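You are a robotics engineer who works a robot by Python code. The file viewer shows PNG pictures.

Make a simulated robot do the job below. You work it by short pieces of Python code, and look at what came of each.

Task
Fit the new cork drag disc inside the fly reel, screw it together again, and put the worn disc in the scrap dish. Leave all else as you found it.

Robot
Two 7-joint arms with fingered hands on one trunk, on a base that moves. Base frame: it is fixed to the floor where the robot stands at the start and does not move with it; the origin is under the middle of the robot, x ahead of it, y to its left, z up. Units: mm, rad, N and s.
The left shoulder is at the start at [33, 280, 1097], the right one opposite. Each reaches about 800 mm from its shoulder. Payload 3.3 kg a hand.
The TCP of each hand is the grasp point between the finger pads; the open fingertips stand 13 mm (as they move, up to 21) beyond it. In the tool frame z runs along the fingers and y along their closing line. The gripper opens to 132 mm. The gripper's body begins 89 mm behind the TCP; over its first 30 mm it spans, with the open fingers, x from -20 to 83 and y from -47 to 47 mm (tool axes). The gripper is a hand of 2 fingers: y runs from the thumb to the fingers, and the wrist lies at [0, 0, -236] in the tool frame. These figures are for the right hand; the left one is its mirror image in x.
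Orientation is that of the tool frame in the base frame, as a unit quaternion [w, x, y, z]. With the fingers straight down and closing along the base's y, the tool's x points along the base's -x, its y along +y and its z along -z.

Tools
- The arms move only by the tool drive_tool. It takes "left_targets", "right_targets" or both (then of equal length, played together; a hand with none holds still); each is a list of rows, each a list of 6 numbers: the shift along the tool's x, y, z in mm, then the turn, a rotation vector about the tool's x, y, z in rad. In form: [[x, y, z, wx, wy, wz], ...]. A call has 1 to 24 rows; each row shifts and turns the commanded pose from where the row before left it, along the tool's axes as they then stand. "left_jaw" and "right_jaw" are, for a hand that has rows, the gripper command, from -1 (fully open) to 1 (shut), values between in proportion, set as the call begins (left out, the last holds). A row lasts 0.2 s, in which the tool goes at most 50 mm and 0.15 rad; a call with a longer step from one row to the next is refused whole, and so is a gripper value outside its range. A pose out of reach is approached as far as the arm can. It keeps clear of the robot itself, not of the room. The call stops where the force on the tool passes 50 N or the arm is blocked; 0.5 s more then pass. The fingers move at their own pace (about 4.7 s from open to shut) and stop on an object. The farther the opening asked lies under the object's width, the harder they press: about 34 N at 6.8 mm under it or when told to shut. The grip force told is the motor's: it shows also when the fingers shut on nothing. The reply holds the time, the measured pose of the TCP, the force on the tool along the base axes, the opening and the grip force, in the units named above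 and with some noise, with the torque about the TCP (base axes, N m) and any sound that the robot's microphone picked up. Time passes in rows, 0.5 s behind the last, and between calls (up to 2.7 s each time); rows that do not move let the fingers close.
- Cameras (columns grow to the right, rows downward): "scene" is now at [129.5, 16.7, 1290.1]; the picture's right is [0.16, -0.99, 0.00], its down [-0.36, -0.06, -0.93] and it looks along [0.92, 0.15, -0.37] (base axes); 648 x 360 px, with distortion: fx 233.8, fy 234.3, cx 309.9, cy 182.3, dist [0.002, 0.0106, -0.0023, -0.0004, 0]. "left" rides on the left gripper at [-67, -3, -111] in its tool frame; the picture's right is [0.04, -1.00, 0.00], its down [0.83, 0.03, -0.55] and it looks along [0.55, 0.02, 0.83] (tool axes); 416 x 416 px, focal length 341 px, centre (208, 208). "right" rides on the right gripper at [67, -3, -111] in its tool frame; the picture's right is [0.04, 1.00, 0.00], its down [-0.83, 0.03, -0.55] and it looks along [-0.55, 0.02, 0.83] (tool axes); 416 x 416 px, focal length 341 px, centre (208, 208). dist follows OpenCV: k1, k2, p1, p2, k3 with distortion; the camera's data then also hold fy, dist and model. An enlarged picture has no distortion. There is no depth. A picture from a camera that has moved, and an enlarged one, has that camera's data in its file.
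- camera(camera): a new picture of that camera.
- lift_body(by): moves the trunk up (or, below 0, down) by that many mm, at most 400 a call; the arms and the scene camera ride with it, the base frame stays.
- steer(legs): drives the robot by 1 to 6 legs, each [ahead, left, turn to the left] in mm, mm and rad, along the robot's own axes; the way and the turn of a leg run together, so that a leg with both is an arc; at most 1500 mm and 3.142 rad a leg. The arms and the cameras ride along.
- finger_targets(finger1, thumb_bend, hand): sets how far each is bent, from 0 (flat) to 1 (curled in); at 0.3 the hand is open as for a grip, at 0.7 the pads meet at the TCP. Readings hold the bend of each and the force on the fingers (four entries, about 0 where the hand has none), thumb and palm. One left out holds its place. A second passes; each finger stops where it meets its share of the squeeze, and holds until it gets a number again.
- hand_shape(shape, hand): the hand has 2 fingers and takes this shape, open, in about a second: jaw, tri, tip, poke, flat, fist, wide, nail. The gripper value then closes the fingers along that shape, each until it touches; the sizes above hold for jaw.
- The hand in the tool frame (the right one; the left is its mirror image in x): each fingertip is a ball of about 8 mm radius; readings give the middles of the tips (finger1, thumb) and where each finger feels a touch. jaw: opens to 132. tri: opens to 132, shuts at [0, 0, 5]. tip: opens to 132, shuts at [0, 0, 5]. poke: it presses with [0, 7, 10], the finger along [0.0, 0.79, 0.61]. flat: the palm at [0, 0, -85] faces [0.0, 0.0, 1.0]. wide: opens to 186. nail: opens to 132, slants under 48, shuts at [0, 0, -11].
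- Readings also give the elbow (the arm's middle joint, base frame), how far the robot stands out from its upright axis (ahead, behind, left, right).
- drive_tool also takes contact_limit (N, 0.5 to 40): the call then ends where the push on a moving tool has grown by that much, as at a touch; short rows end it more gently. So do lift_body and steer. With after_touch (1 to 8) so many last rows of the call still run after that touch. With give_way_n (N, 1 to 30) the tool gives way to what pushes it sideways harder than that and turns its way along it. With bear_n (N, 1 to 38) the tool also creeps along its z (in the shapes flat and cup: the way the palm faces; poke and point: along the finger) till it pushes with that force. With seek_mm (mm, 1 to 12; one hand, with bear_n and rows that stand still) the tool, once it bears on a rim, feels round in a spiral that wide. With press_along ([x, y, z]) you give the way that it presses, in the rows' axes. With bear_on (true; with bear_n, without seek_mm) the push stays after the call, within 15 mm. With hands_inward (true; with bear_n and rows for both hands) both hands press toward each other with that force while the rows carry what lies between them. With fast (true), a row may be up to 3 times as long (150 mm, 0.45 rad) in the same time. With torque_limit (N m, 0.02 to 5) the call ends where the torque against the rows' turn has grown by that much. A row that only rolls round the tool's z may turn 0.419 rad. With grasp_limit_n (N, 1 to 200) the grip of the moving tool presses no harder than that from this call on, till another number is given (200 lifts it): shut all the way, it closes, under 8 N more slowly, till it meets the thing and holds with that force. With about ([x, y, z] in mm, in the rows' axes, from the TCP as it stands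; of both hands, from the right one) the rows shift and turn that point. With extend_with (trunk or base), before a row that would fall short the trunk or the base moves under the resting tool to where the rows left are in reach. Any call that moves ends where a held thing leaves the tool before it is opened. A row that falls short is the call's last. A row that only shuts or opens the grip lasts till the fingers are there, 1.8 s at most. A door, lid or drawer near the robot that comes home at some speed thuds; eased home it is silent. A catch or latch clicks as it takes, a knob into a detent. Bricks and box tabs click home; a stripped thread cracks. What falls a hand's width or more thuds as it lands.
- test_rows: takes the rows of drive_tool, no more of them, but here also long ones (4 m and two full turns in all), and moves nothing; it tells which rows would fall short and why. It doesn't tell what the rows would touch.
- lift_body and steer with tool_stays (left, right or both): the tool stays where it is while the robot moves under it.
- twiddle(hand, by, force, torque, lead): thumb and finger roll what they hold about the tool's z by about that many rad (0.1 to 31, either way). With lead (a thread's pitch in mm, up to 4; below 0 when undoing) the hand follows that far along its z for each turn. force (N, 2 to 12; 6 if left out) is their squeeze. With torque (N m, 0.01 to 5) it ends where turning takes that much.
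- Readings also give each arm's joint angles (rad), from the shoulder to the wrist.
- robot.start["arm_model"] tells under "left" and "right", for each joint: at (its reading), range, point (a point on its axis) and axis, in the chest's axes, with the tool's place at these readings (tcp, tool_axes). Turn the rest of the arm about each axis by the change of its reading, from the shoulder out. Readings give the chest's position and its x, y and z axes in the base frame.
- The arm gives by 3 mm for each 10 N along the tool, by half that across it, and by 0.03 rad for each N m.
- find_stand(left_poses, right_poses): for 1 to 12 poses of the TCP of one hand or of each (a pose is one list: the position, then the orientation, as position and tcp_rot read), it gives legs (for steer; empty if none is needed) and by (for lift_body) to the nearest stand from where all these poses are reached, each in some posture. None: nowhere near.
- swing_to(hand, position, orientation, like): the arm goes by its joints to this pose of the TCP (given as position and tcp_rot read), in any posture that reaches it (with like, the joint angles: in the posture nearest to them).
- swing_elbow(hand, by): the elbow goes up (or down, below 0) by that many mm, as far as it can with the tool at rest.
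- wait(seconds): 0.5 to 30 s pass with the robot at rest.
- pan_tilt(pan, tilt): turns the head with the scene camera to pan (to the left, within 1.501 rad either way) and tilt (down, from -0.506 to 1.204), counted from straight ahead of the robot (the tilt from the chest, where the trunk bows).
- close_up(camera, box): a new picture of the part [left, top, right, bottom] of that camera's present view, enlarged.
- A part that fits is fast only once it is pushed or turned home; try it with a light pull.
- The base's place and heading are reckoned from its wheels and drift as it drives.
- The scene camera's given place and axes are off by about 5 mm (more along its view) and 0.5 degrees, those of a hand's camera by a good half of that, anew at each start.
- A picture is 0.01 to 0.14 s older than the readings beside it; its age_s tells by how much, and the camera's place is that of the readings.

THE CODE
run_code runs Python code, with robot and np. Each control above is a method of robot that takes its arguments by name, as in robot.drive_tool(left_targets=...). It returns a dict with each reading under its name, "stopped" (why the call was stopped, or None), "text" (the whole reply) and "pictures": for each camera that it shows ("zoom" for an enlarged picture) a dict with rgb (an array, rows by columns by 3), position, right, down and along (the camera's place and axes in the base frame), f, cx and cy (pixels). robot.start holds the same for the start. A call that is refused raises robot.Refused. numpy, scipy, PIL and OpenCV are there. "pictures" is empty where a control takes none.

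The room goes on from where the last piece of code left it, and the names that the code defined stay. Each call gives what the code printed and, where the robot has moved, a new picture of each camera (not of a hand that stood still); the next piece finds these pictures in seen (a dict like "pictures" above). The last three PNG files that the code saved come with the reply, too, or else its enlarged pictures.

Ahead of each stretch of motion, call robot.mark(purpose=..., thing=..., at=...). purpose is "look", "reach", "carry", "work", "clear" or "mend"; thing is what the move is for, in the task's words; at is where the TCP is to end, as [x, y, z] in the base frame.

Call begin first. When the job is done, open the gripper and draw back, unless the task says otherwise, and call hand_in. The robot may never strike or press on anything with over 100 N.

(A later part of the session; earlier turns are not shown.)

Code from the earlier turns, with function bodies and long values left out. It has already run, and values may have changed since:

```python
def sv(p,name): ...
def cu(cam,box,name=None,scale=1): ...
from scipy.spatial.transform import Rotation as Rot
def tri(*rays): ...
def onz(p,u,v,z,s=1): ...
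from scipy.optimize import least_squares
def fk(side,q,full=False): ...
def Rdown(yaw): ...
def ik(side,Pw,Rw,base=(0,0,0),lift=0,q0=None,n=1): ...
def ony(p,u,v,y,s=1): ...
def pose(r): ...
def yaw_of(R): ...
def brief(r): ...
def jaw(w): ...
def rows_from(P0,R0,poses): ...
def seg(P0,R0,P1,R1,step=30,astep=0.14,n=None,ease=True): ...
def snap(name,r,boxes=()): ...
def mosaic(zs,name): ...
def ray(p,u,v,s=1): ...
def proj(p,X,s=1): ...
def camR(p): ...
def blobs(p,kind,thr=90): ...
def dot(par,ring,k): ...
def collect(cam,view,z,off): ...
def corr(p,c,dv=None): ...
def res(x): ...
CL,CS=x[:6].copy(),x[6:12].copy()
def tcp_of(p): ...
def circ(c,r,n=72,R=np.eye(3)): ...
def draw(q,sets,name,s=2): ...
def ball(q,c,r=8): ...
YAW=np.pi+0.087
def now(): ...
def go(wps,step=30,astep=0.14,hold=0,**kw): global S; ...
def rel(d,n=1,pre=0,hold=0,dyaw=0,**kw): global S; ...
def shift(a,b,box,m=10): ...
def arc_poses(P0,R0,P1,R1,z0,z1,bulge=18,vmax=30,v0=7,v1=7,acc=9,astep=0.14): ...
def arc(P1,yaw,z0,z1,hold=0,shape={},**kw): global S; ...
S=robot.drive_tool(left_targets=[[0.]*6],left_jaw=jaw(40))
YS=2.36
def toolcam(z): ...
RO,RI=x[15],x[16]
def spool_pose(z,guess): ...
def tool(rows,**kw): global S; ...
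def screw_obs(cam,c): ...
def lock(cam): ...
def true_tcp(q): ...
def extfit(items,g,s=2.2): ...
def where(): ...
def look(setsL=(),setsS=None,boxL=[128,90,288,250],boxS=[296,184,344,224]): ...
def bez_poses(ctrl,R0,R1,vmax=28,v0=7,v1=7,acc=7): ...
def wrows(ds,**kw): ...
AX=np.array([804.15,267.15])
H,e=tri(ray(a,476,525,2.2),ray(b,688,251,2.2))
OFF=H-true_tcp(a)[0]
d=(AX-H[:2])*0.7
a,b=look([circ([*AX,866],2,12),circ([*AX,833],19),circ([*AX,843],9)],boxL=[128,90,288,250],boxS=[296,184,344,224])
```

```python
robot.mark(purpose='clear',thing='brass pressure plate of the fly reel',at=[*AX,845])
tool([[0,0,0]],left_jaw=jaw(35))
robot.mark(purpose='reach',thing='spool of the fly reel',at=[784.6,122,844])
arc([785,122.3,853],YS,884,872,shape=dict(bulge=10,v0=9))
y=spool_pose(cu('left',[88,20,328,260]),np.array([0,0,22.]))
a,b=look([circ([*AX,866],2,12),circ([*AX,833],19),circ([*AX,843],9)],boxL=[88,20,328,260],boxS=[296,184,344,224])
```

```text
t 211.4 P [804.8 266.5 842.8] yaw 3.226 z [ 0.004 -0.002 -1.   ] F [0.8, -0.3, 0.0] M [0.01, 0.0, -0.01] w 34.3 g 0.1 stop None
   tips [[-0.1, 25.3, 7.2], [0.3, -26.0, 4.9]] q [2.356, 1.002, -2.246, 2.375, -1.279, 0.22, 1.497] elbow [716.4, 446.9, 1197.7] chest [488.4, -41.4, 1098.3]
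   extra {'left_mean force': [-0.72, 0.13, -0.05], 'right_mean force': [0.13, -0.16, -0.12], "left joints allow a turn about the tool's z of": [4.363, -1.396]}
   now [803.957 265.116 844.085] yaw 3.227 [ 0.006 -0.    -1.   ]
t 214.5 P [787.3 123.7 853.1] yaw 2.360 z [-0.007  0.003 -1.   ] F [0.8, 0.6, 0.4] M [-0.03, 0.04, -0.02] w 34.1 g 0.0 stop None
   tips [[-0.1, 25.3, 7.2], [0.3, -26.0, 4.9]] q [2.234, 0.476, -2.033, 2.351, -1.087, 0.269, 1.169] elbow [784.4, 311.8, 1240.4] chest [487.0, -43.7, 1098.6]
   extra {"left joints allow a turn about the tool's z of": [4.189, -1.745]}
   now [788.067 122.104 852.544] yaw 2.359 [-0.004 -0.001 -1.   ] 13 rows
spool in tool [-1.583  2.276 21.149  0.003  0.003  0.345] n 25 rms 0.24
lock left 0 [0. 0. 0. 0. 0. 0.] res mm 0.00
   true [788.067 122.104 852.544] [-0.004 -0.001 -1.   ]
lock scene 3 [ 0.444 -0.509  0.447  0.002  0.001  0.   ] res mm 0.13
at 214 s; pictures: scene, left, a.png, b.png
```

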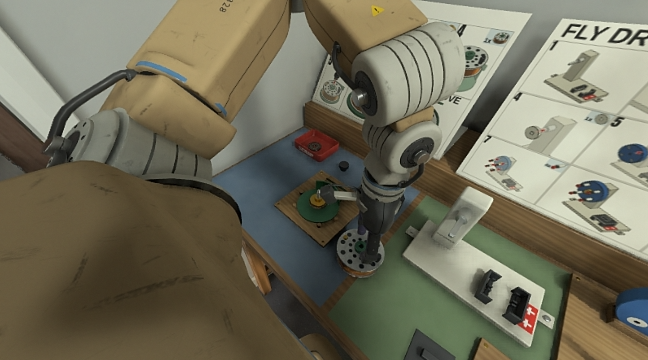

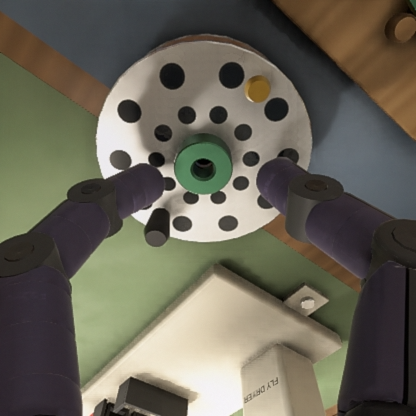

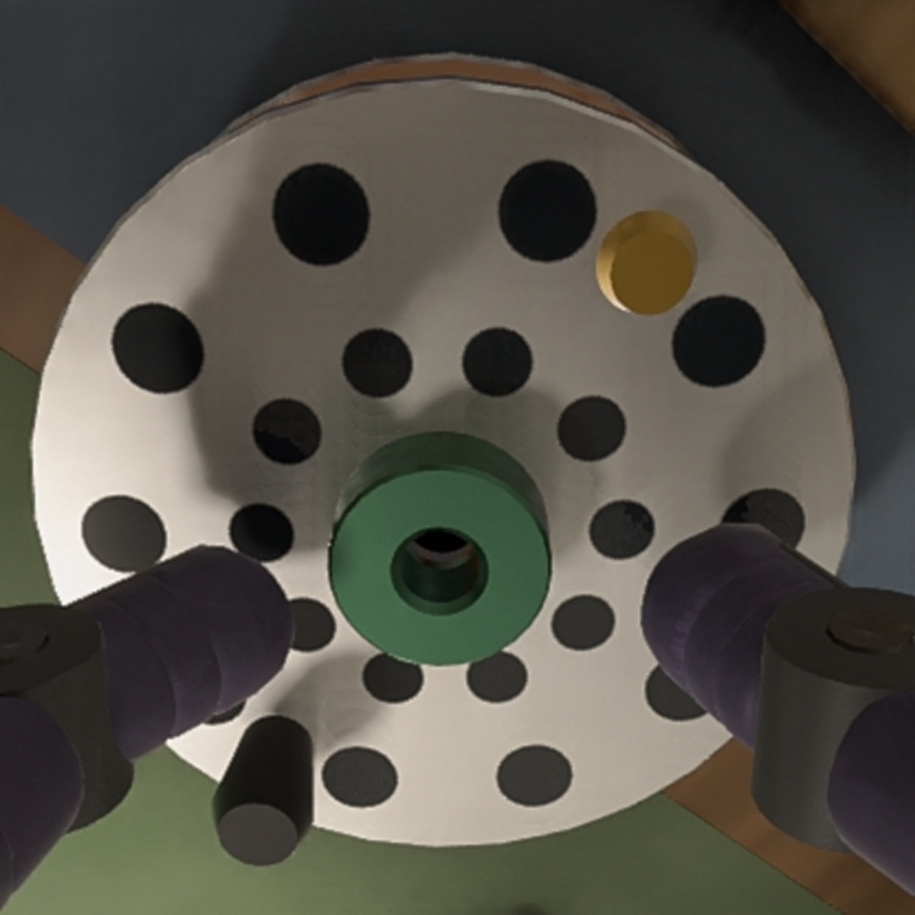

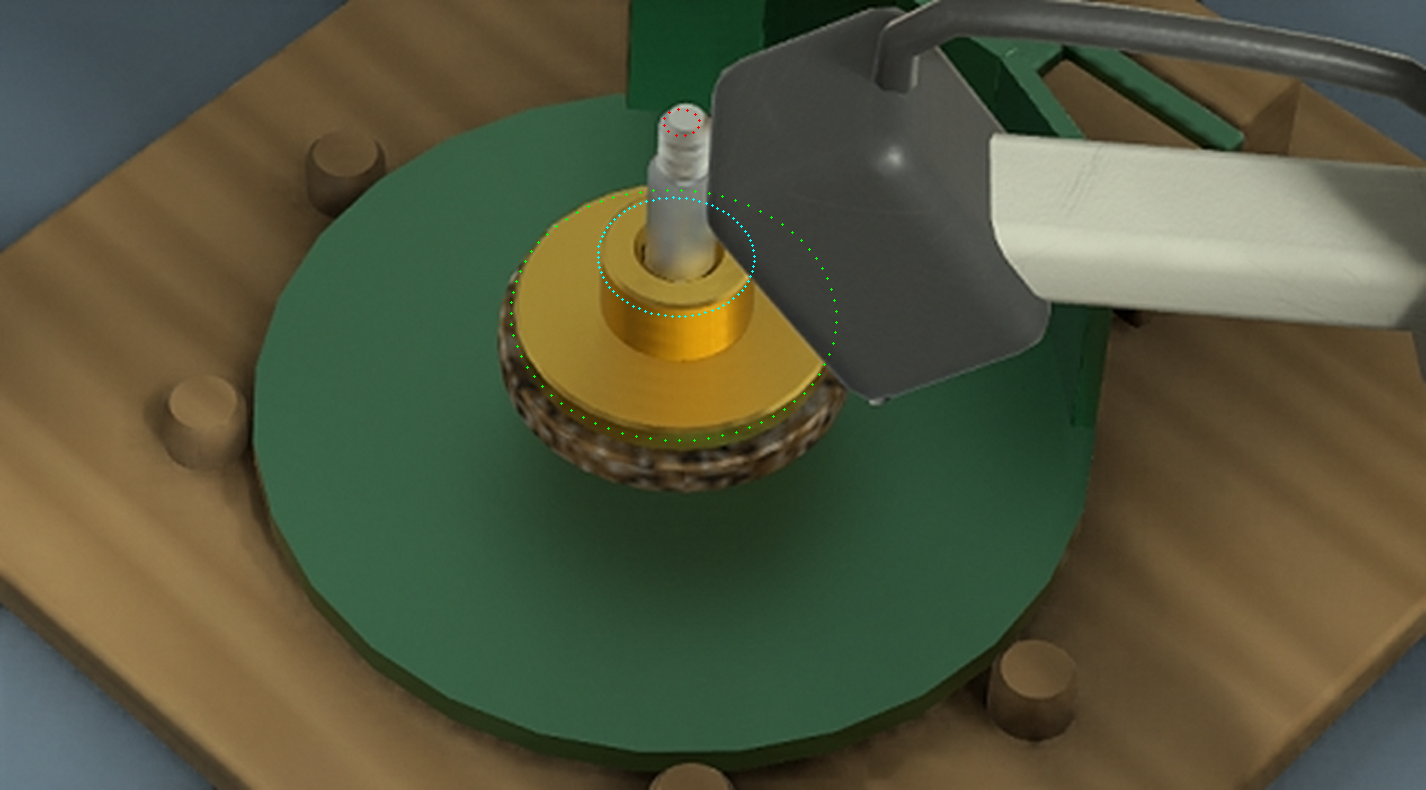

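```python
tool([[-0.9,1.1,2.5],[-0.6,0.7,3],[0,0,2.1]],left_jaw=jaw(30),contact_limit=3)
y=spool_pose(cu('left',[88,30,328,270]),np.array([0,0,14.]))
if abs(y[0]-0.2)<0.9 and abs(y[1])<1.3 and y[2]<13.5:
    tool([[0,0,0]]*2,left_jaw=1,grasp_limit_n=12); print(S['left_finger forces'])
    y=spool_pose(cu('left',[88,30,328,270]),np.array([0,0,14.]))
cu('left',[88,30,328,270],'a.png',2);
```

```text
t 216.1 P [785.9 123.6 844.6] yaw 2.360 z [-0.006  0.002 -1.   ] F [0.3, 0.0, 0.2] M [0.0, 0.0, 0.0] w 30.9 g 0.1 stop None
   tips [[-0.3, 22.6, 4.6], [0.3, -24.0, 4.6]] q [2.21, 0.471, -2.039, 2.363, -1.084, 0.236, 1.183] elbow [790.2, 309.2, 1234.6] chest [487.0, -43.6, 1098.6]
   extra {'left_touch': [[3.2, 22.6, 15.4], None], "left joints allow a turn about the tool's z of": [4.189, -1.745]}
   now [784.009 123.506 845.015] yaw 2.362 [-0.005 -0.001 -1.   ]
spool in tool [ 0.331  0.257 13.322  0.     0.003 -0.283] n 17 rms 0.29
t 217.3 P [785.8 124.  844.2] yaw 2.360 z [-0.006  0.002 -1.   ] F [0.0, 0.5, -0.2] M [0.0, -0.01, -0.01] w 20.8 g 11.9 stop None
   tips [[-0.4, 17.7, 4.9], [0.1, -18.0, 4.6]] q [2.21, 0.471, -2.039, 2.365, -1.084, 0.234, 1.183] elbow [790.6, 308.0, 1231.3] chest [487.1, -43.6, 1098.5]
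   extra {'left_mean force': [0.0, -0.29, 0.73], 'left_touch': [[0.4, 11.9, 4.7], [-0.3, -11.8, 4.3]], 'right_mean force': [0.05, 0.25, 0.08], "left joints allow a turn about the tool's z of": [4.189, -1.745]}
   now [783.832 123.869 844.596] yaw 2.362 [-0.004 -0.    -1.   ]
[10.3, 0.0, 0.1, 0.1, 10.3, 0.0]
spool in tool [ 0.798 -0.515 12.825  0.001  0.002 -0.296] n 12 rms 0.27
at 217 s; pictures: scene, left, a.png
```

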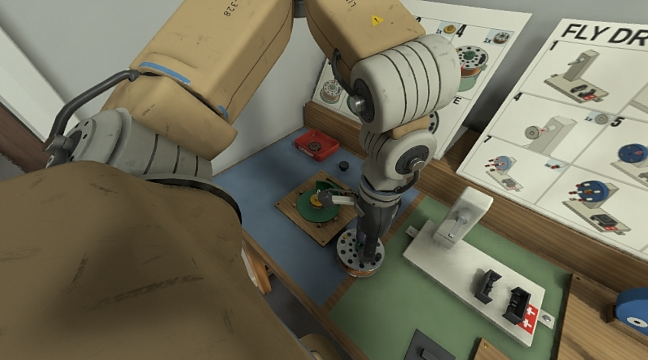

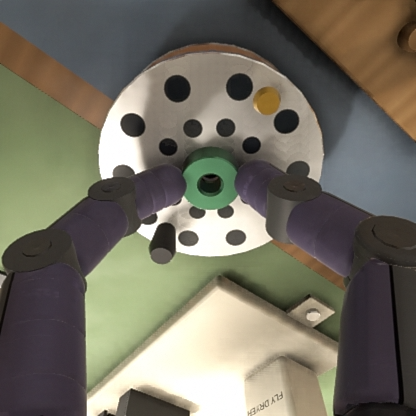

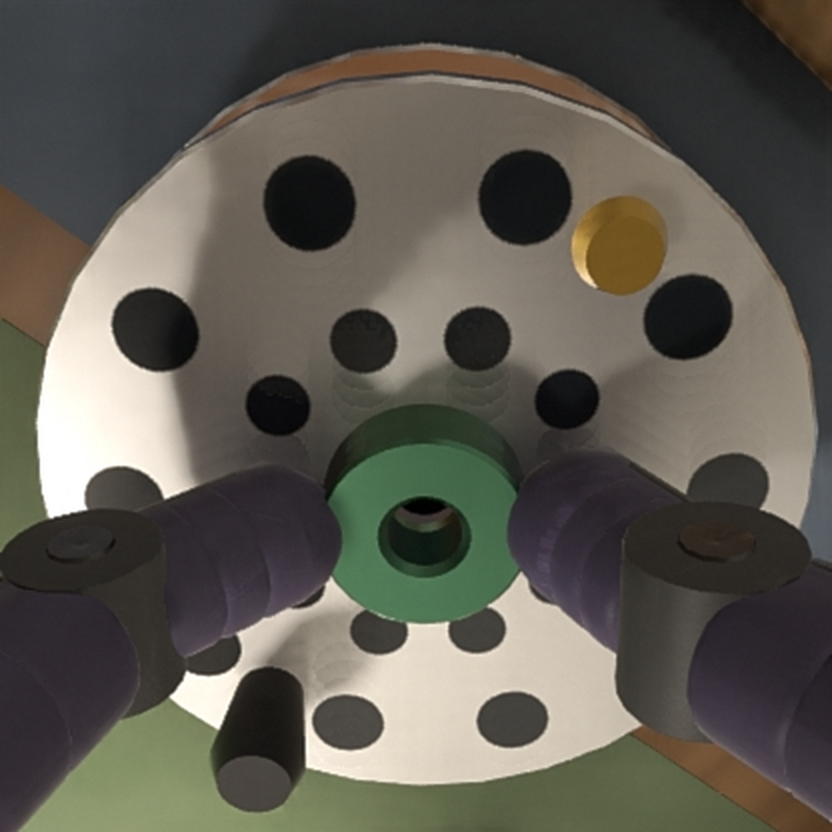

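```python
AX=np.array([804.7,267.2])
robot.mark(purpose='carry',thing='spool of the fly reel',at=[*AX,860])
arc([804.0,266.6,896],YS,885,920,shape=dict(bulge=14,vmax=22,v0=7,v1=5,acc=6))
y=spool_pose(cu('left',[88,30,328,270]),np.array([0,0,14.]))
a,b=look([circ([*AX,815],50.3)],boxL=[68,0,348,280],boxS=[284,168,356,232])
def spool_world(y,a):
    P,R=true_tcp(a); Rs=R@Rot.from_rotvec([y[3],y[4],0]).as_matrix(); c=P+R@y[:3]
    print('face',c,'bottom',c+Rs[:,2]*28,'axis',Rs[:,2]); return c,Rs[:,2]
c,ax=spool_world(y,a)
```

```text
t 221.7 P [804.5 265.6 896.3] yaw 2.359 z [-0.006  0.    -1.   ] F [-0.4, -0.7, -0.7] M [-0.02, -0.03, 0.0] w 20.0 g 11.8 stop None
   tips [[-0.4, 17.7, 4.9], [0.1, -18.0, 4.6]] q [2.501, 0.991, -2.175, 2.356, -1.374, 0.424, 0.62] elbow [698.3, 443.2, 1224.3] chest [486.9, -41.8, 1098.5]
   extra {'left_touch': [[-0.2, 11.5, 4.8], [0.6, -11.9, 4.7]], "left joints allow a turn about the tool's z of": [3.491, -2.269]}
   now [805.369 266.548 897.076] yaw 2.363 [-0.005 -0.    -1.   ] 17 rows
spool in tool [ 0.765 -0.477 13.479 -0.026 -0.003 -0.302] n 14 rms 0.23
lock left 5 [-0.861 -0.101 -0.093 -0.002 -0.    -0.001] res mm 0.07
   true [804.489 266.167 897.096] [-0.004 -0.002 -1.   ]
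lock scene 5 [-0.366 -0.363  0.287  0.001 -0.    -0.   ] res mm 0.05
face [805.312 265.941 883.614] bottom [804.628 265.43  855.627] axis [-0.024 -0.018 -1.   ]
at 222 s; pictures: scene, left, a.png, b.png
```

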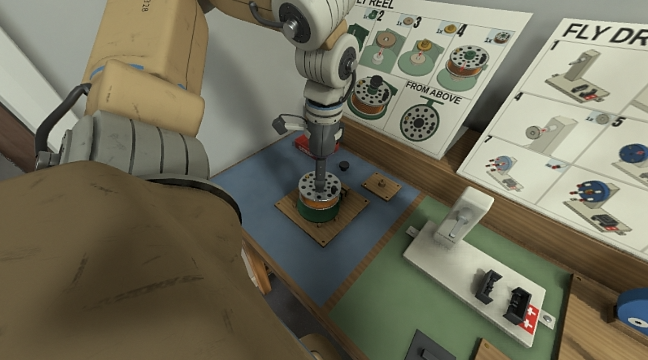

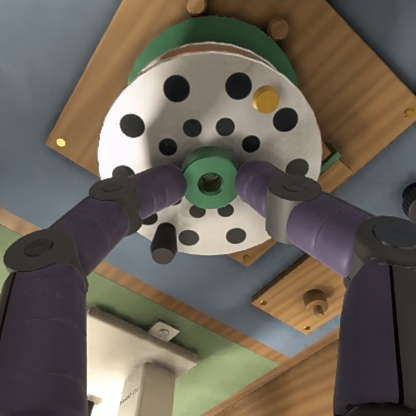

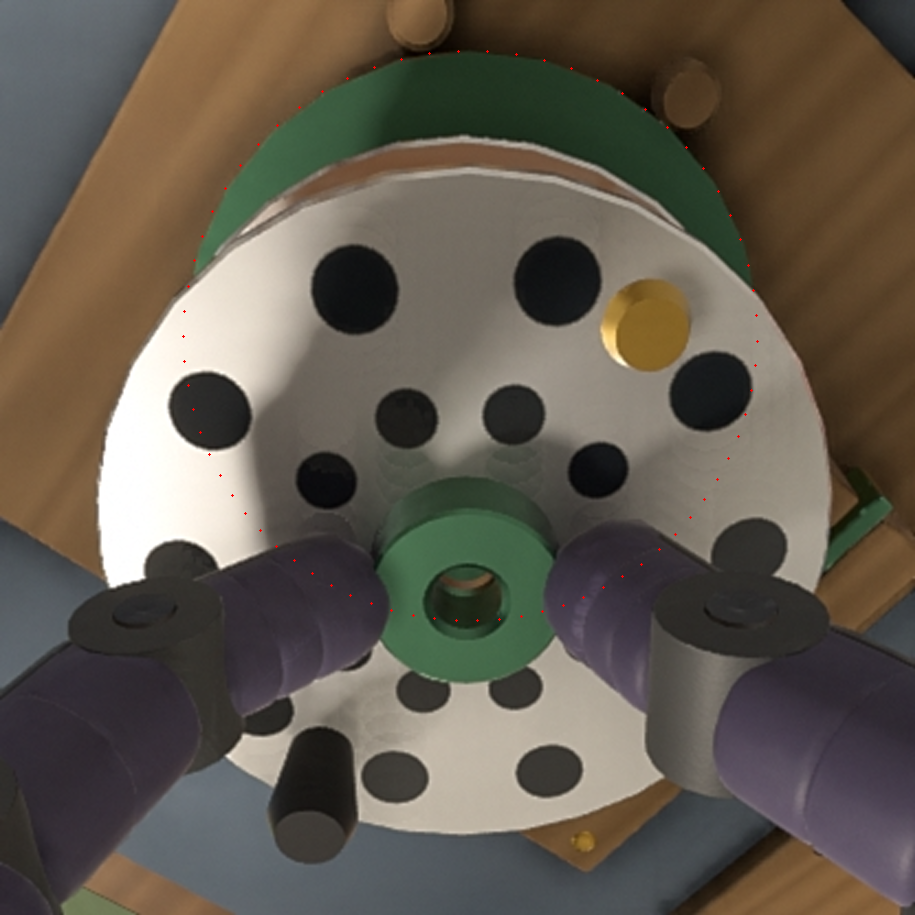

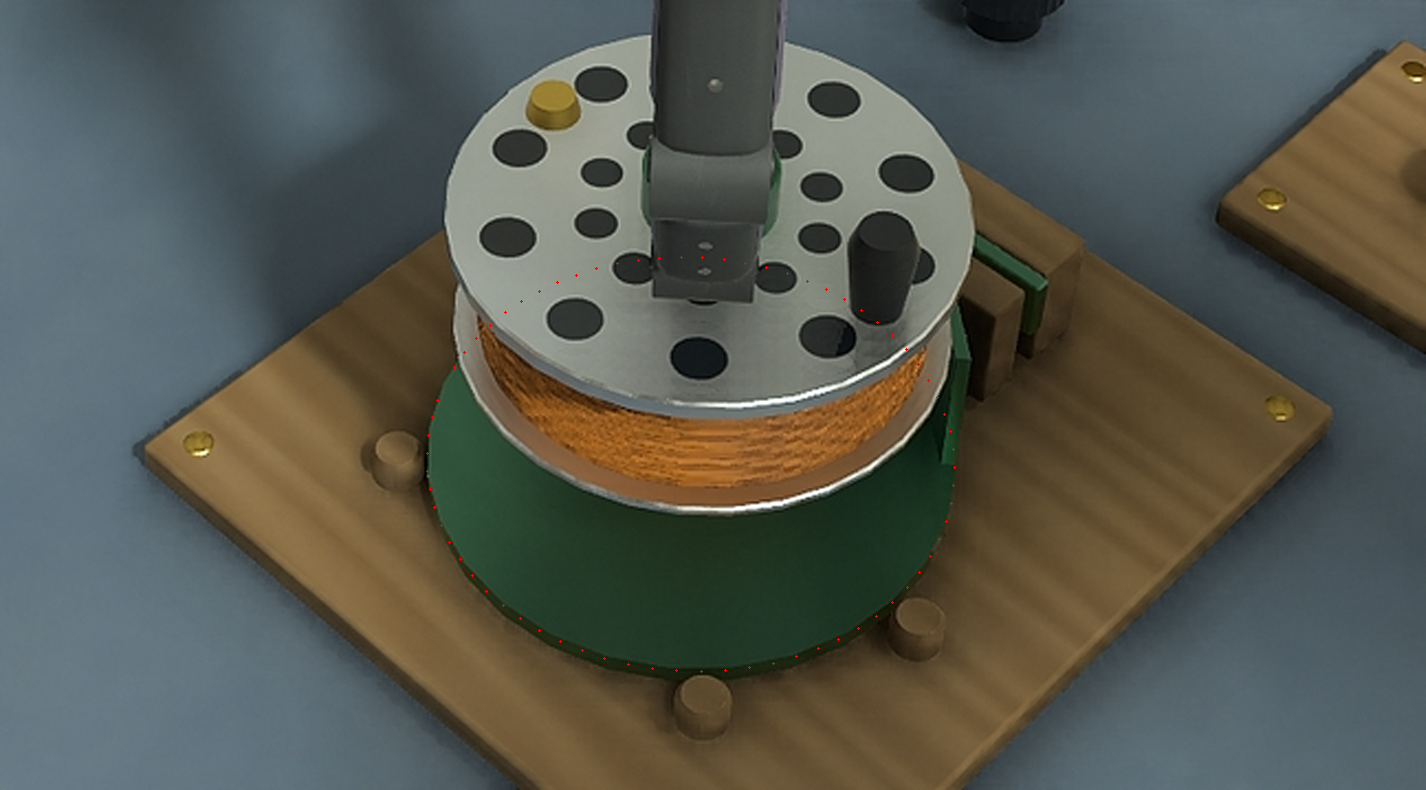

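```python
wrows([[-0.4,1.0,-2.5]]+[[0,0,-3]]*6,contact_limit=3)
y=spool_pose(cu('left',[88,30,328,270]),np.array([0,0,14.]))
a,b=look([circ([*AX,866],2,12)],boxL=[108,70,308,270],boxS=[284,168,356,232]); c,ax=spool_world(y,a)
```

```text
t 223.5 P [804.4 266.3 875.3] yaw 2.362 z [-0.006  0.    -1.   ] F [0.2, -0.4, -0.7] M [-0.01, 0.0, 0.01] w 20.0 g 11.8 stop None
   tips [[-0.4, 17.7, 4.9], [0.1, -18.0, 4.6]] q [2.44, 1.004, -2.192, 2.365, -1.347, 0.347, 0.623] elbow [706.7, 444.5, 1209.0] chest [487.0, -41.7, 1098.5]
   extra {'left_touch': [[0.1, 11.1, 5.6], [-0.4, -11.9, 5.2]], "left joints allow a turn about the tool's z of": [3.491, -2.269]}
   now [805.037 267.642 877.062] yaw 2.363 [-0.004  0.001 -1.   ]
spool in tool [ 0.681 -0.471 13.455 -0.026 -0.01  -0.303] n 15 rms 0.22
lock left 5 [-0.47  -0.292 -0.434 -0.001  0.    -0.001] res mm 0.13
   true [804.496 267.208 876.66 ] [-0.004 -0.    -1.   ]
lock scene 5 [-0.226 -0.427  0.191  0.002 -0.    -0.   ] res mm 0.06
face [805.253 267.063 863.202] bottom [804.422 266.754 835.216] axis [-0.03  -0.011 -0.999]
at 224 s; pictures: scene, left, a.png, b.png
```

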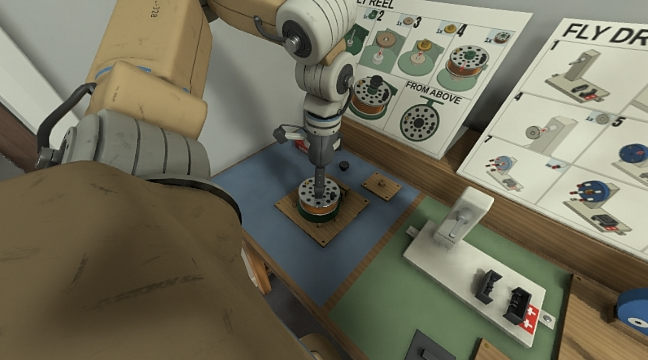

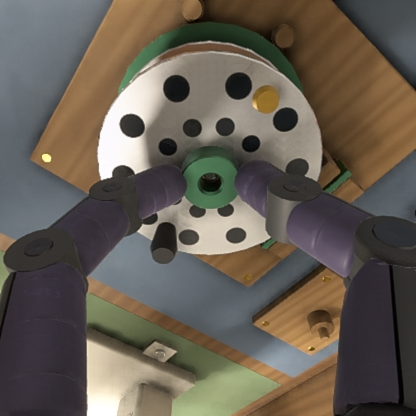

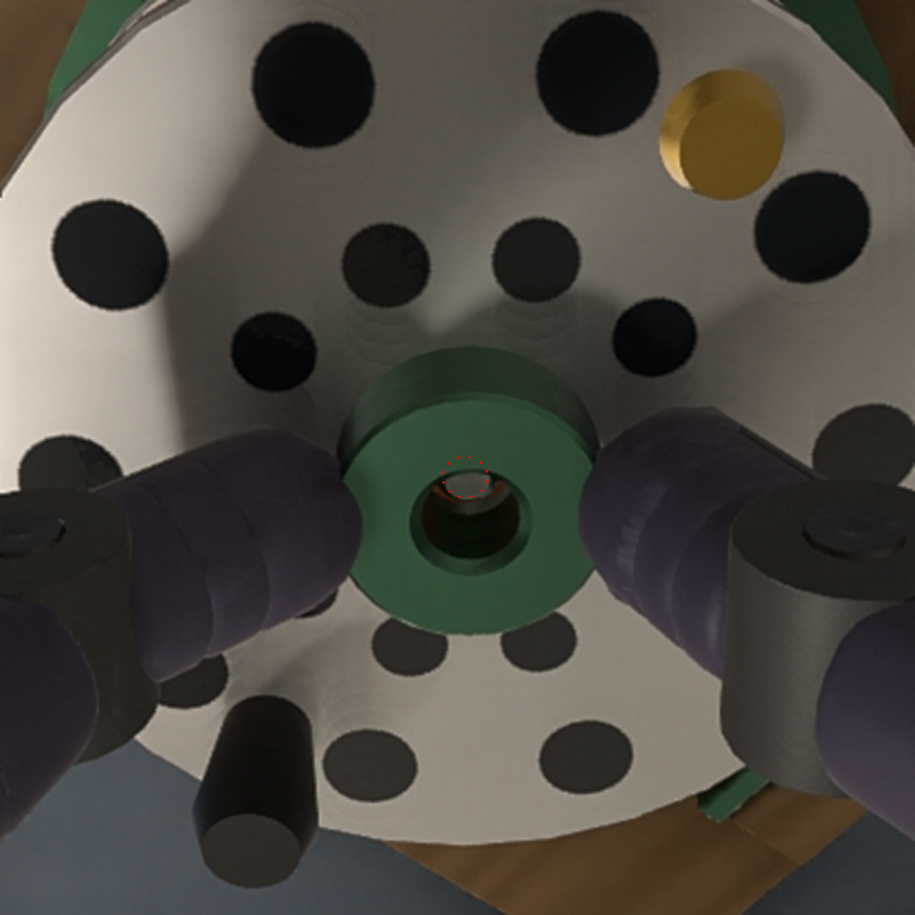

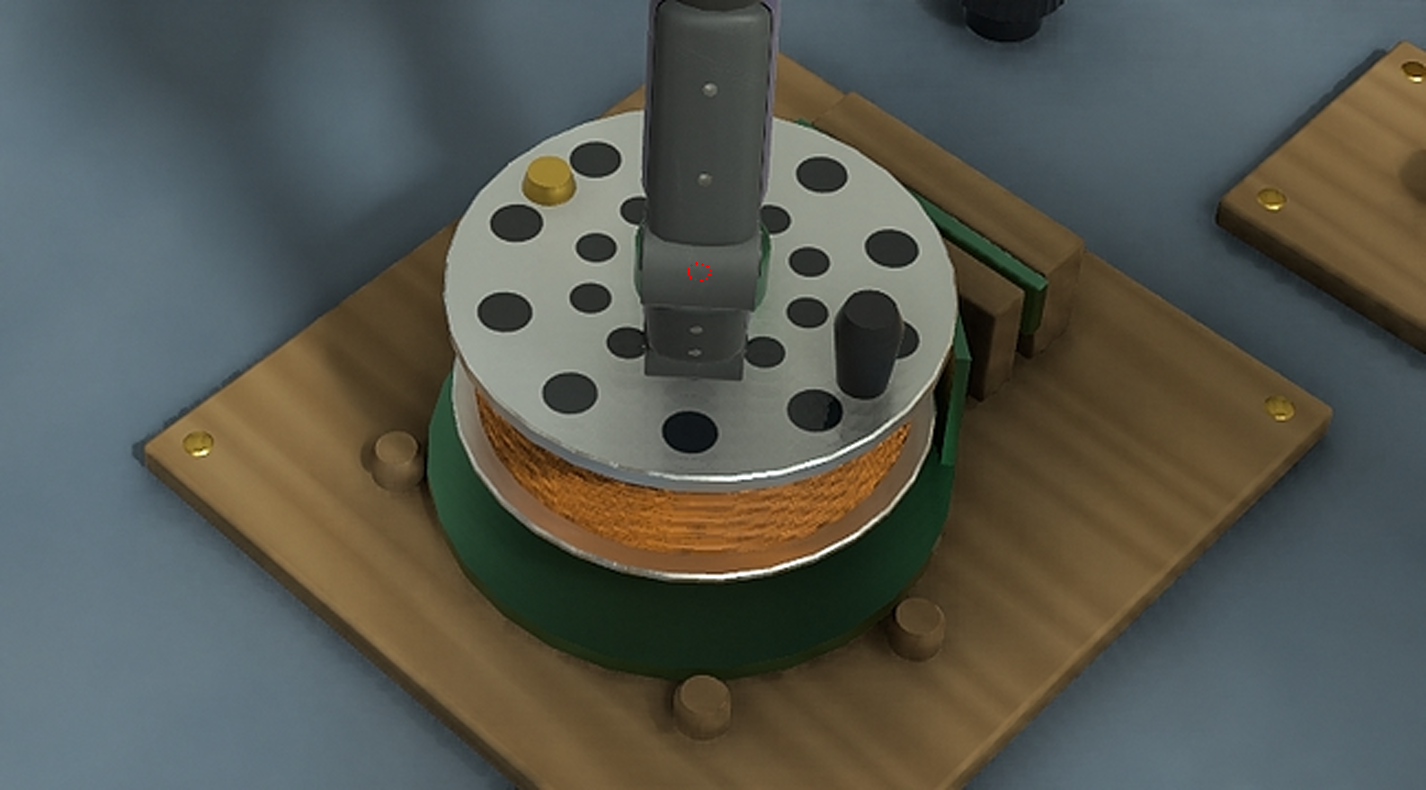

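```python
tool([[-0.3,0.2,2.5,0,0,0.012]]+[[0,0,2.5,0,0,0.012]]*4+[[0,0,1.6]]*5,contact_limit=5)
y=spool_pose(cu('left',[88,30,328,270]),np.array([0,0,14.]))
a,b=look([circ([*AX,866],2,12),circ([*AX,847],46)],boxL=[108,70,308,270],boxS=[284,168,356,232]); c,ax=spool_world(y,a)
```

```text
t 226.2 P [805.4 266.5 859.1] yaw 2.301 z [-0.003 -0.003 -1.   ] F [-1.3, 0.5, 0.6] M [0.04, -0.02, -0.02] w 20.2 g 12.0 stop stopped in row 10 (left hand): the force on the tool changed by as much as was asked; the commanded pose now lies on the row's line, as far along as the tool got
   tips [[-0.4, 17.7, 4.9], [0.1, -18.0, 4.6]] q [2.405, 1.004, -2.234, 2.37, -1.304, 0.283, 0.565] elbow [709.4, 445.2, 1211.5] chest [486.7, -41.8, 1098.9]
   extra {'left_touch': [[0.4, 11.8, 4.8], [-0.6, -12.0, 5.8]], "left joints allow a turn about the tool's z of": [3.491, -2.443], 'stopped in row 10 (left hand)': "the force on the tool changed by as much as was asked; the commanded pose now lies on the row's line, as far along as the tool got"}
   now [805.042 265.49  859.723] yaw 2.301 [-0.002 -0.004 -1.   ]
spool in tool [ 0.58  -0.611 12.98  -0.002 -0.004 -0.305] n 16 rms 0.35
lock left 4 [-0.536  1.182  0.684  0.001 -0.001  0.   ] res mm 0.05
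   true [804.616 266.752 860.41 ] [-0.001 -0.003 -1.   ]
lock scene 6 [ 0.384 -0.2    0.656  0.001  0.001  0.   ] res mm 0.18
face [805.446 266.683 847.43 ] bottom [805.322 266.632 819.43 ] axis [-0.004 -0.002 -1.   ]
at 226 s; pictures: scene, left, a.png, b.png
```

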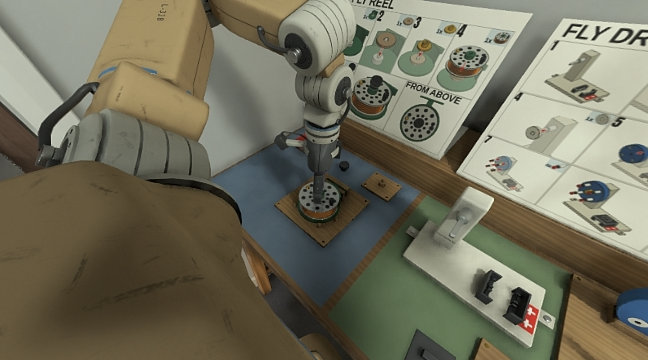

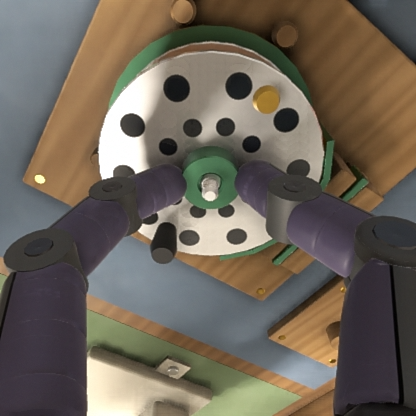

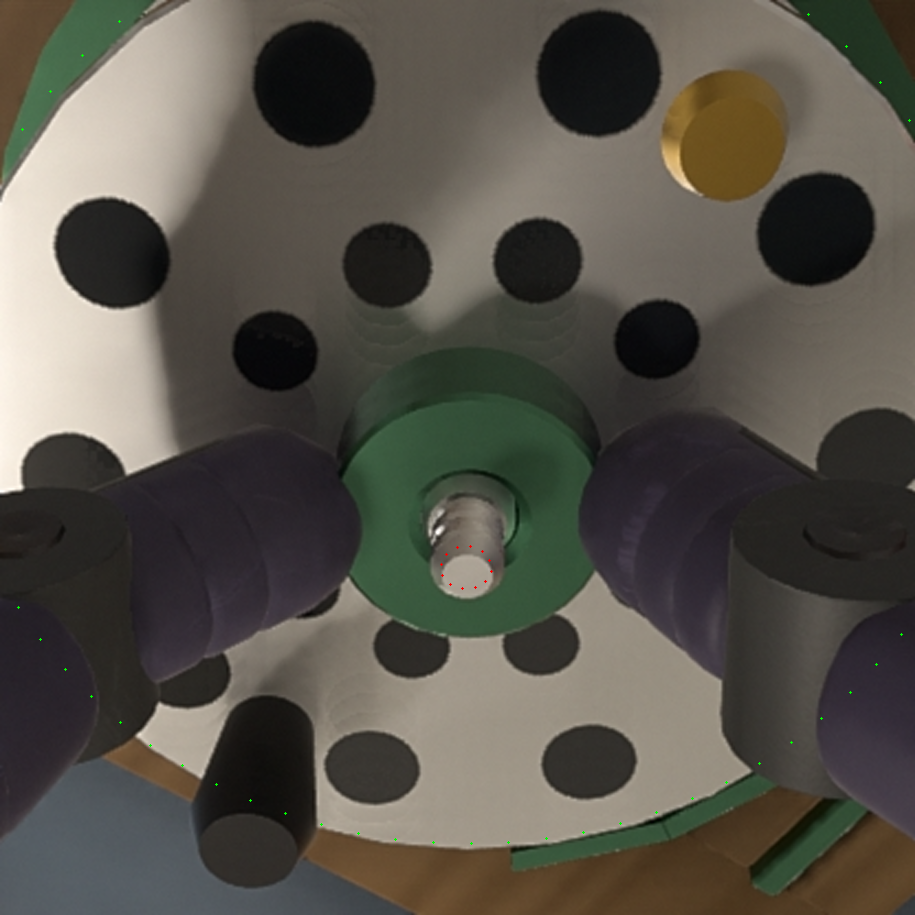

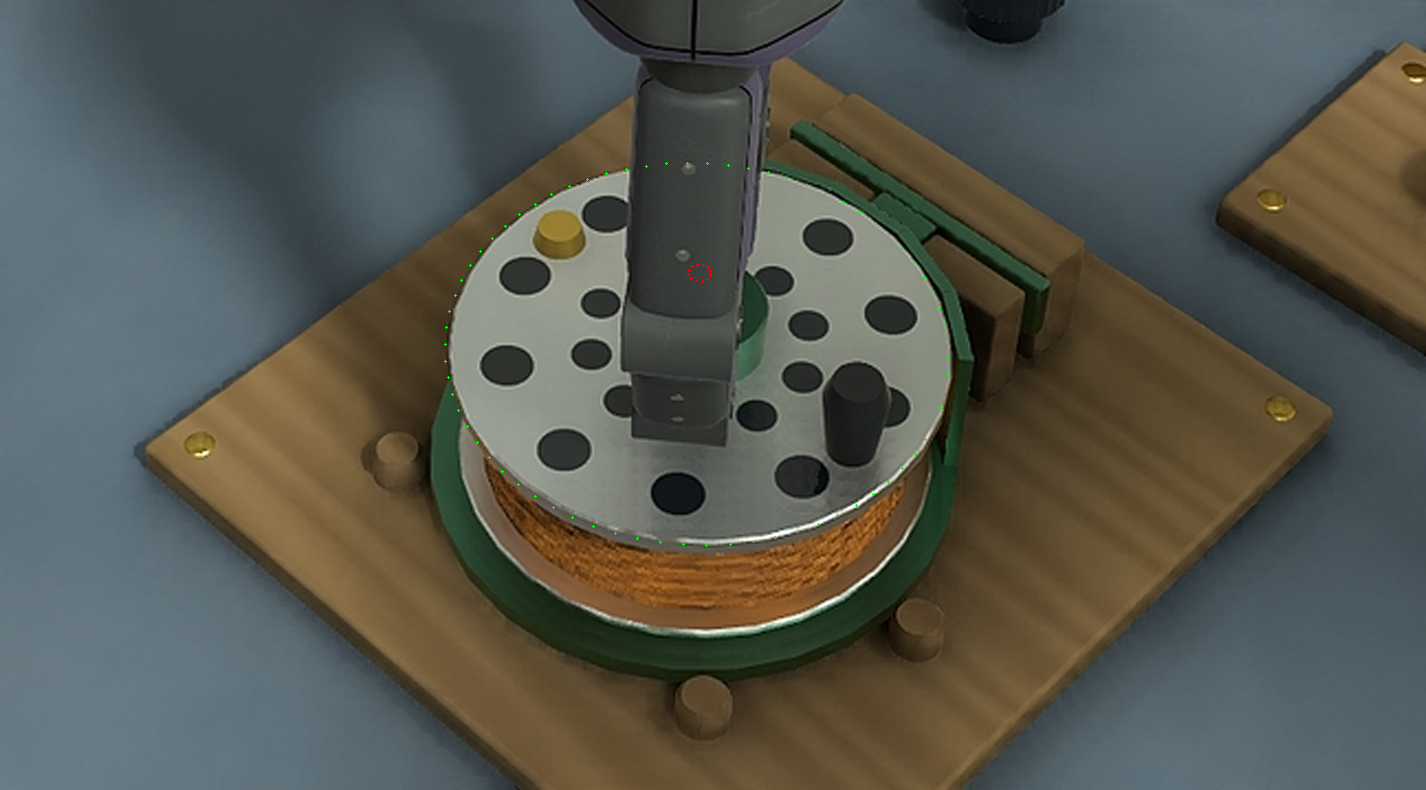

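```python
robot.mark(purpose='clear',thing='spool of the fly reel',at=[*AX,861])
tool([[0,0,0]],left_jaw=jaw(30))
KP=np.array([950.2,320.3])
robot.mark(purpose='reach',thing='knob of the fly reel',at=[*KP,821.5])
arc([*KP,829],YAW,886,850,shape=dict(bulge=8,v0=9),left_jaw=jaw(40))
a,b=look([circ([*KP,822],13.7),circ([*KP,802],9)],boxL=[128,90,288,250],boxS=[322,145,370,185])
ds=lock('scene'); qr=corr(corr(cu('scene',[290,178,350,230]),CS),np.zeros(6),ds)
def spool_scene(q,z=None):
    B_=np.vstack([blobs(q,'dark',t) for t in (60,75)]); X=np.array([onz(q,u,v,847.1) for u,v,_ in B_]); d=X[:,:2]-AX
    rr=np.hypot(*d.T); ok=(np.abs(rr-RO)<3)|(np.abs(rr-RI)<3); d,rr=d[ok],rr[ok]
    an=np.arctan2(d[:,1],d[:,0]); ph=np.angle(np.exp(10j*an).mean())/10; k=np.round((an-ph)/(np.pi/5)); r=np.where(rr>28,RO,RI)
    s=least_squares(lambda y:(y[:2]+np.c_[r*np.cos(k*np.pi/5+y[2]),r*np.sin(k*np.pi/5+y[2])]-d).ravel(),[0,0,ph],loss='soft_l1',f_scale=0.2)
    print('spool centre',AX+s.x[:2],s.x[2],len(d),s.fun.std()); return AX+s.x[:2]
SC=spool_scene(qr)
draw(qr,[circ([*SC,866],2,12),circ([*SC,847.1],46),circ([*SC,815],50.3)],'c.png',2)
```

```text
t 227.3 P [803.6 266.9 858.1] yaw 2.301 z [-0.003 -0.003 -1.   ] F [0.2, -0.5, 0.5] M [0.0, 0.0, 0.02] w 30.4 g 0.1 stop None
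   tips [[0.4, 21.6, 5.0], [0.0, -21.7, 4.0]] q [2.405, 1.005, -2.234, 2.375, -1.304, 0.281, 0.569] elbow [709.4, 445.2, 1211.5] chest [486.8, -41.8, 1098.9]
   extra {'left_mean force': [-0.11, 0.27, 1.18], 'left_touch': [[-0.6, 19.8, 13.7], [0.1, -25.4, 14.6]], 'right_mean force': [0.09, 0.3, -0.01], "left joints allow a turn about the tool's z of": [3.491, -2.443]}
   now [804.66  267.163 858.965] yaw 2.300 [ 0.    -0.005 -1.   ]
t 230.1 P [950.6 319.  827.6] yaw 3.230 z [-0.     0.008 -1.   ] F [0.0, -0.8, 0.9] M [-0.04, 0.02, 0.0] w 40.0 g 0.0 stop None
   tips [[-0.1, 27.8, 4.7], [0.1, -27.2, 5.1]] q [2.121, 0.824, -2.265, 1.546, -1.262, 0.326, 0.883] elbow [765.6, 402.7, 1184.9] chest [489.2, -41.0, 1099.2]
   extra {"left joints allow a turn about the tool's z of": [3.84, -2.094]}
   now [949.058 318.891 828.532] yaw 3.232 [-0.001  0.007 -1.   ] 12 rows
lock left 2 [-0.298  0.343  0.957 -0.    -0.     0.002] res mm 0.03
   true [948.769 319.36  829.498] [-0.001  0.007 -1.   ]
lock scene 7 [ 0.3   -0.19   0.917  0.001  0.001 -0.   ] res mm 0.14
lock scene 7 [ 0.408 -0.239  1.032  0.001  0.001  0.   ] res mm 0.14
spool centre [805.438 267.077] 0.09334147690567157 32 0.04764166347609628
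at 230 s; pictures: scene, left, a.png, b.png, c.png
```

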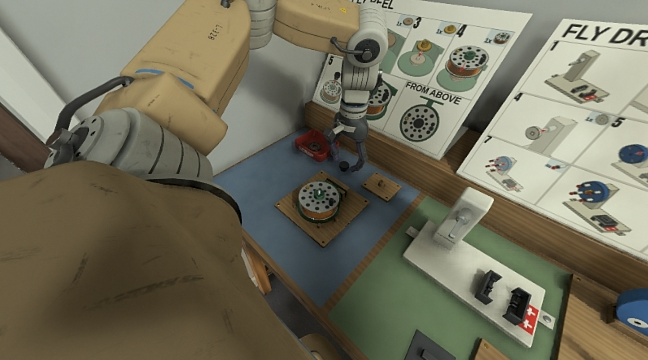

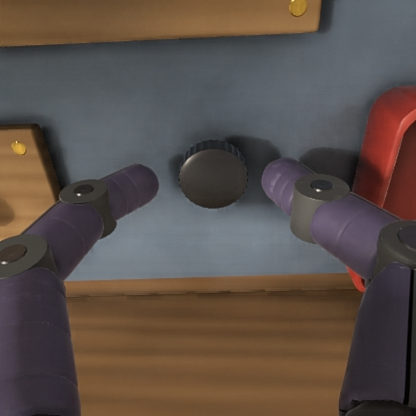

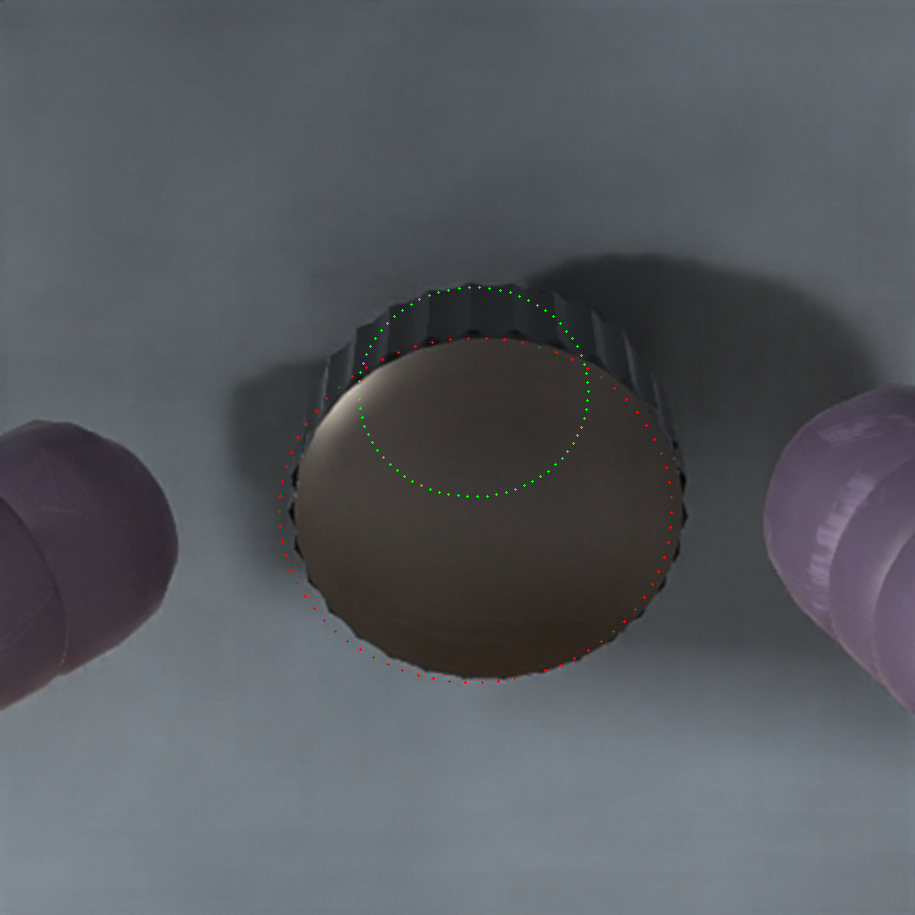

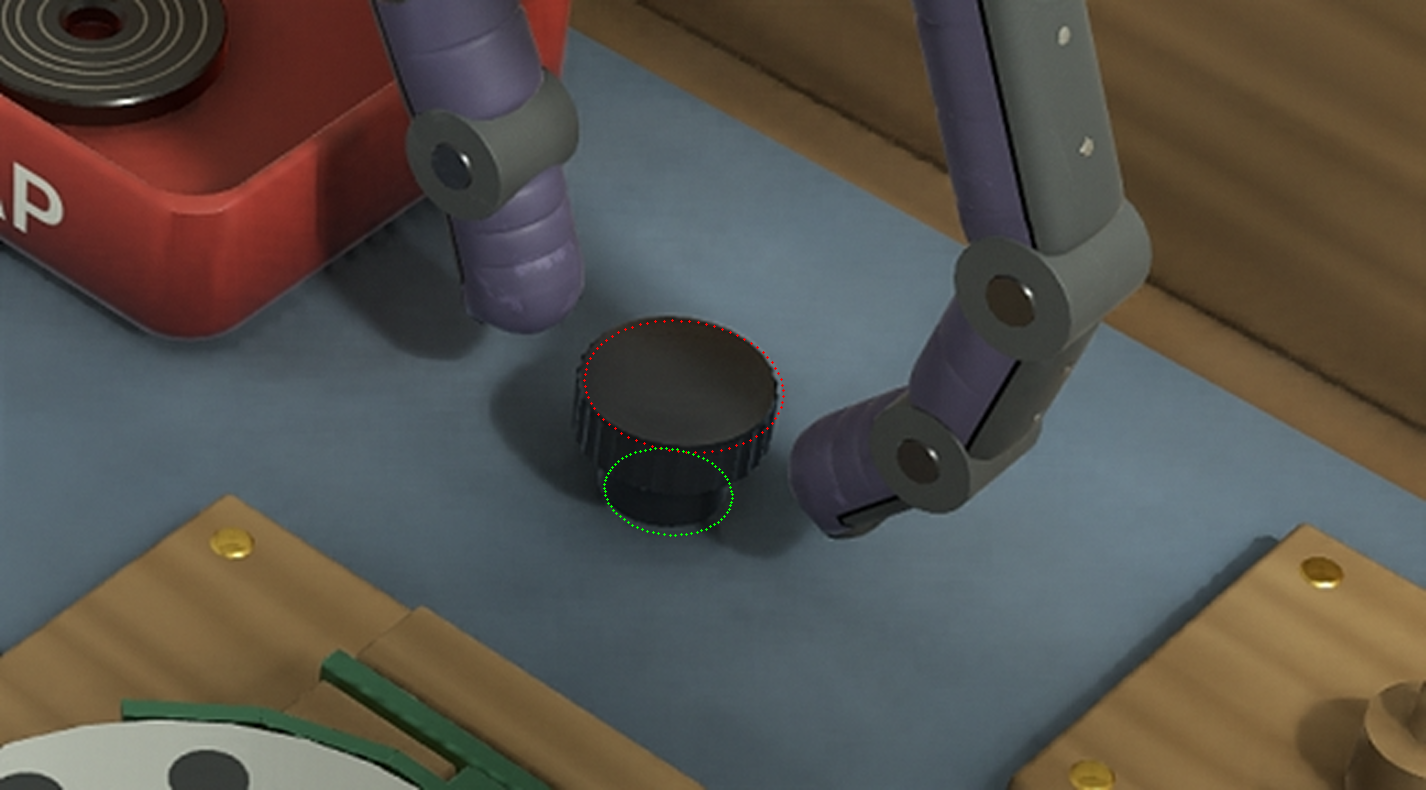

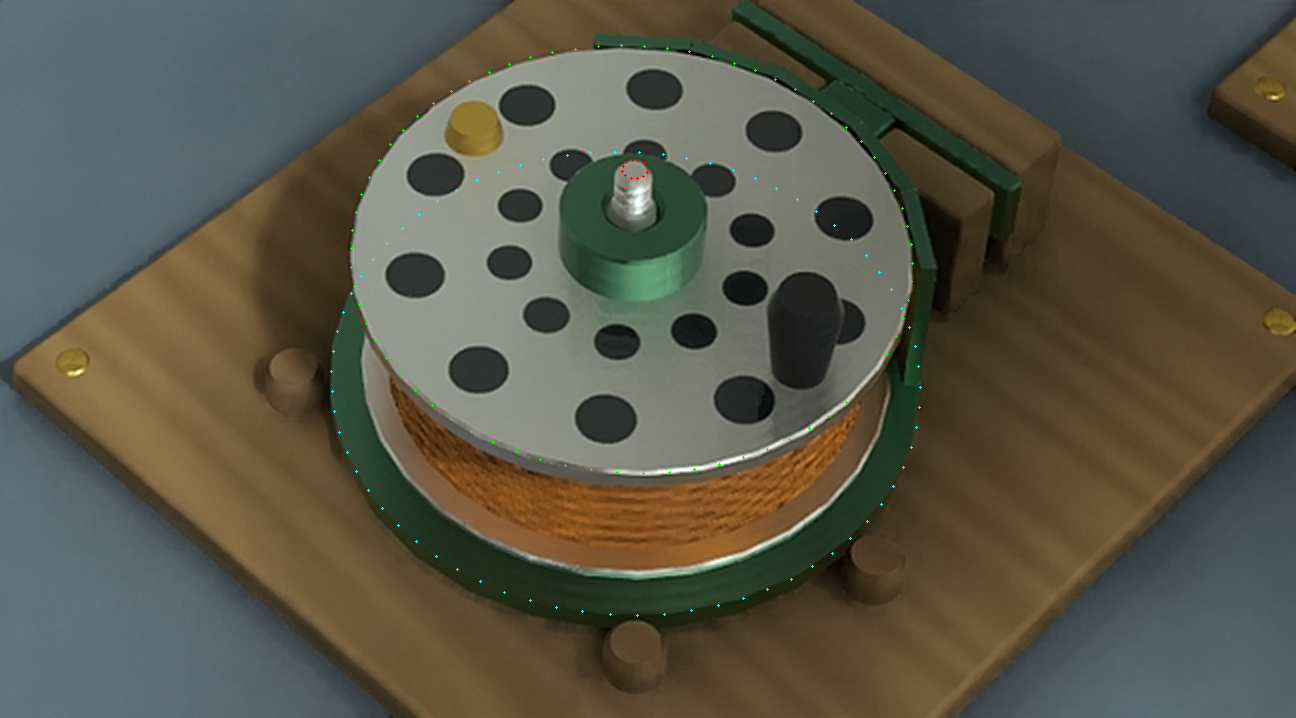

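```python
AX=np.array([805.1,267.1])
K,e=tri(ray(a,488,508,2.2),ray(b,678,381,2.2)); print(K,e)
wrows([[0.5,0.9,-2.5],[0.3,0.5,-3],[0,0,-2.5]],contact_limit=3,left_jaw=jaw(33))
P,R,_=where()
if np.all(np.abs(P-[950,321.2,821.3])<[1.0,1.3,1.5]):
    tool([[0,0,0]]*2,left_jaw=1,grasp_limit_n=8); print(S['left_finger forces'])
KP=np.array([950,321.2])
a,b=look([circ([*KP,822],13.7)],boxL=[128,90,288,250],boxS=[322,145,370,185])
```

```text
[949.243 320.969 822.686] [0.3469679402173034, 0.3469679402171771]
t 231.1 P [949.9 321.2 820.8] yaw 3.228 z [-0.     0.008 -1.   ] F [-0.2, 1.0, 0.2] M [0.0, 0.01, -0.02] w 32.2 g 0.1 stop None
   tips [[0.3, 24.6, 5.1], [-1.0, -24.4, 4.6]] q [2.101, 0.829, -2.267, 1.543, -1.244, 0.314, 0.88] elbow [764.0, 402.7, 1180.6] chest [489.2, -41.0, 1099.1]
   extra {"left joints allow a turn about the tool's z of": [3.84, -2.094]}
   now [950.587 321.541 821.1  ] yaw 3.228 [ 0.     0.006 -1.   ]
lock left 0 [0. 0. 0. 0. 0. 0.] res mm 0.00
   true [950.587 321.541 821.1  ] [ 0.     0.006 -1.   ]
t 232.3 P [949.9 321.1 821. ] yaw 3.228 z [-0.     0.008 -1.   ] F [-0.3, 0.2, 0.4] M [0.0, 0.0, 0.01] w 22.6 g 7.6 stop None
   tips [[0.5, 19.5, 5.1], [0.7, -19.1, 4.6]] q [2.101, 0.829, -2.267, 1.543, -1.246, 0.314, 0.88] elbow [766.1, 403.2, 1178.3] chest [489.2, -41.1, 1099.1]
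   extra {'left_mean force': [-0.04, -0.01, 0.05], 'left_touch': [[-0.4, 12.4, 5.1], [0.2, -12.8, 4.5]], 'right_mean force': [0.12, 0.17, 0.1], "left joints allow a turn about the tool's z of": [3.84, -2.094]}
   now [950.587 321.426 821.2  ] yaw 3.228 [ 0.     0.006 -1.   ]
[6.8, 0.1, 0.1, 0.0, 7.0, 0.1]
lock left 0 [0. 0. 0. 0. 0. 0.] res mm 0.00
   true [950.587 321.426 821.2  ] [ 0.     0.006 -1.   ]
lock scene 7 [ 0.052  0.143  0.941  0.     0.001 -0.   ] res mm 0.26
at 232 s; pictures: scene, left, a.png, b.png
```

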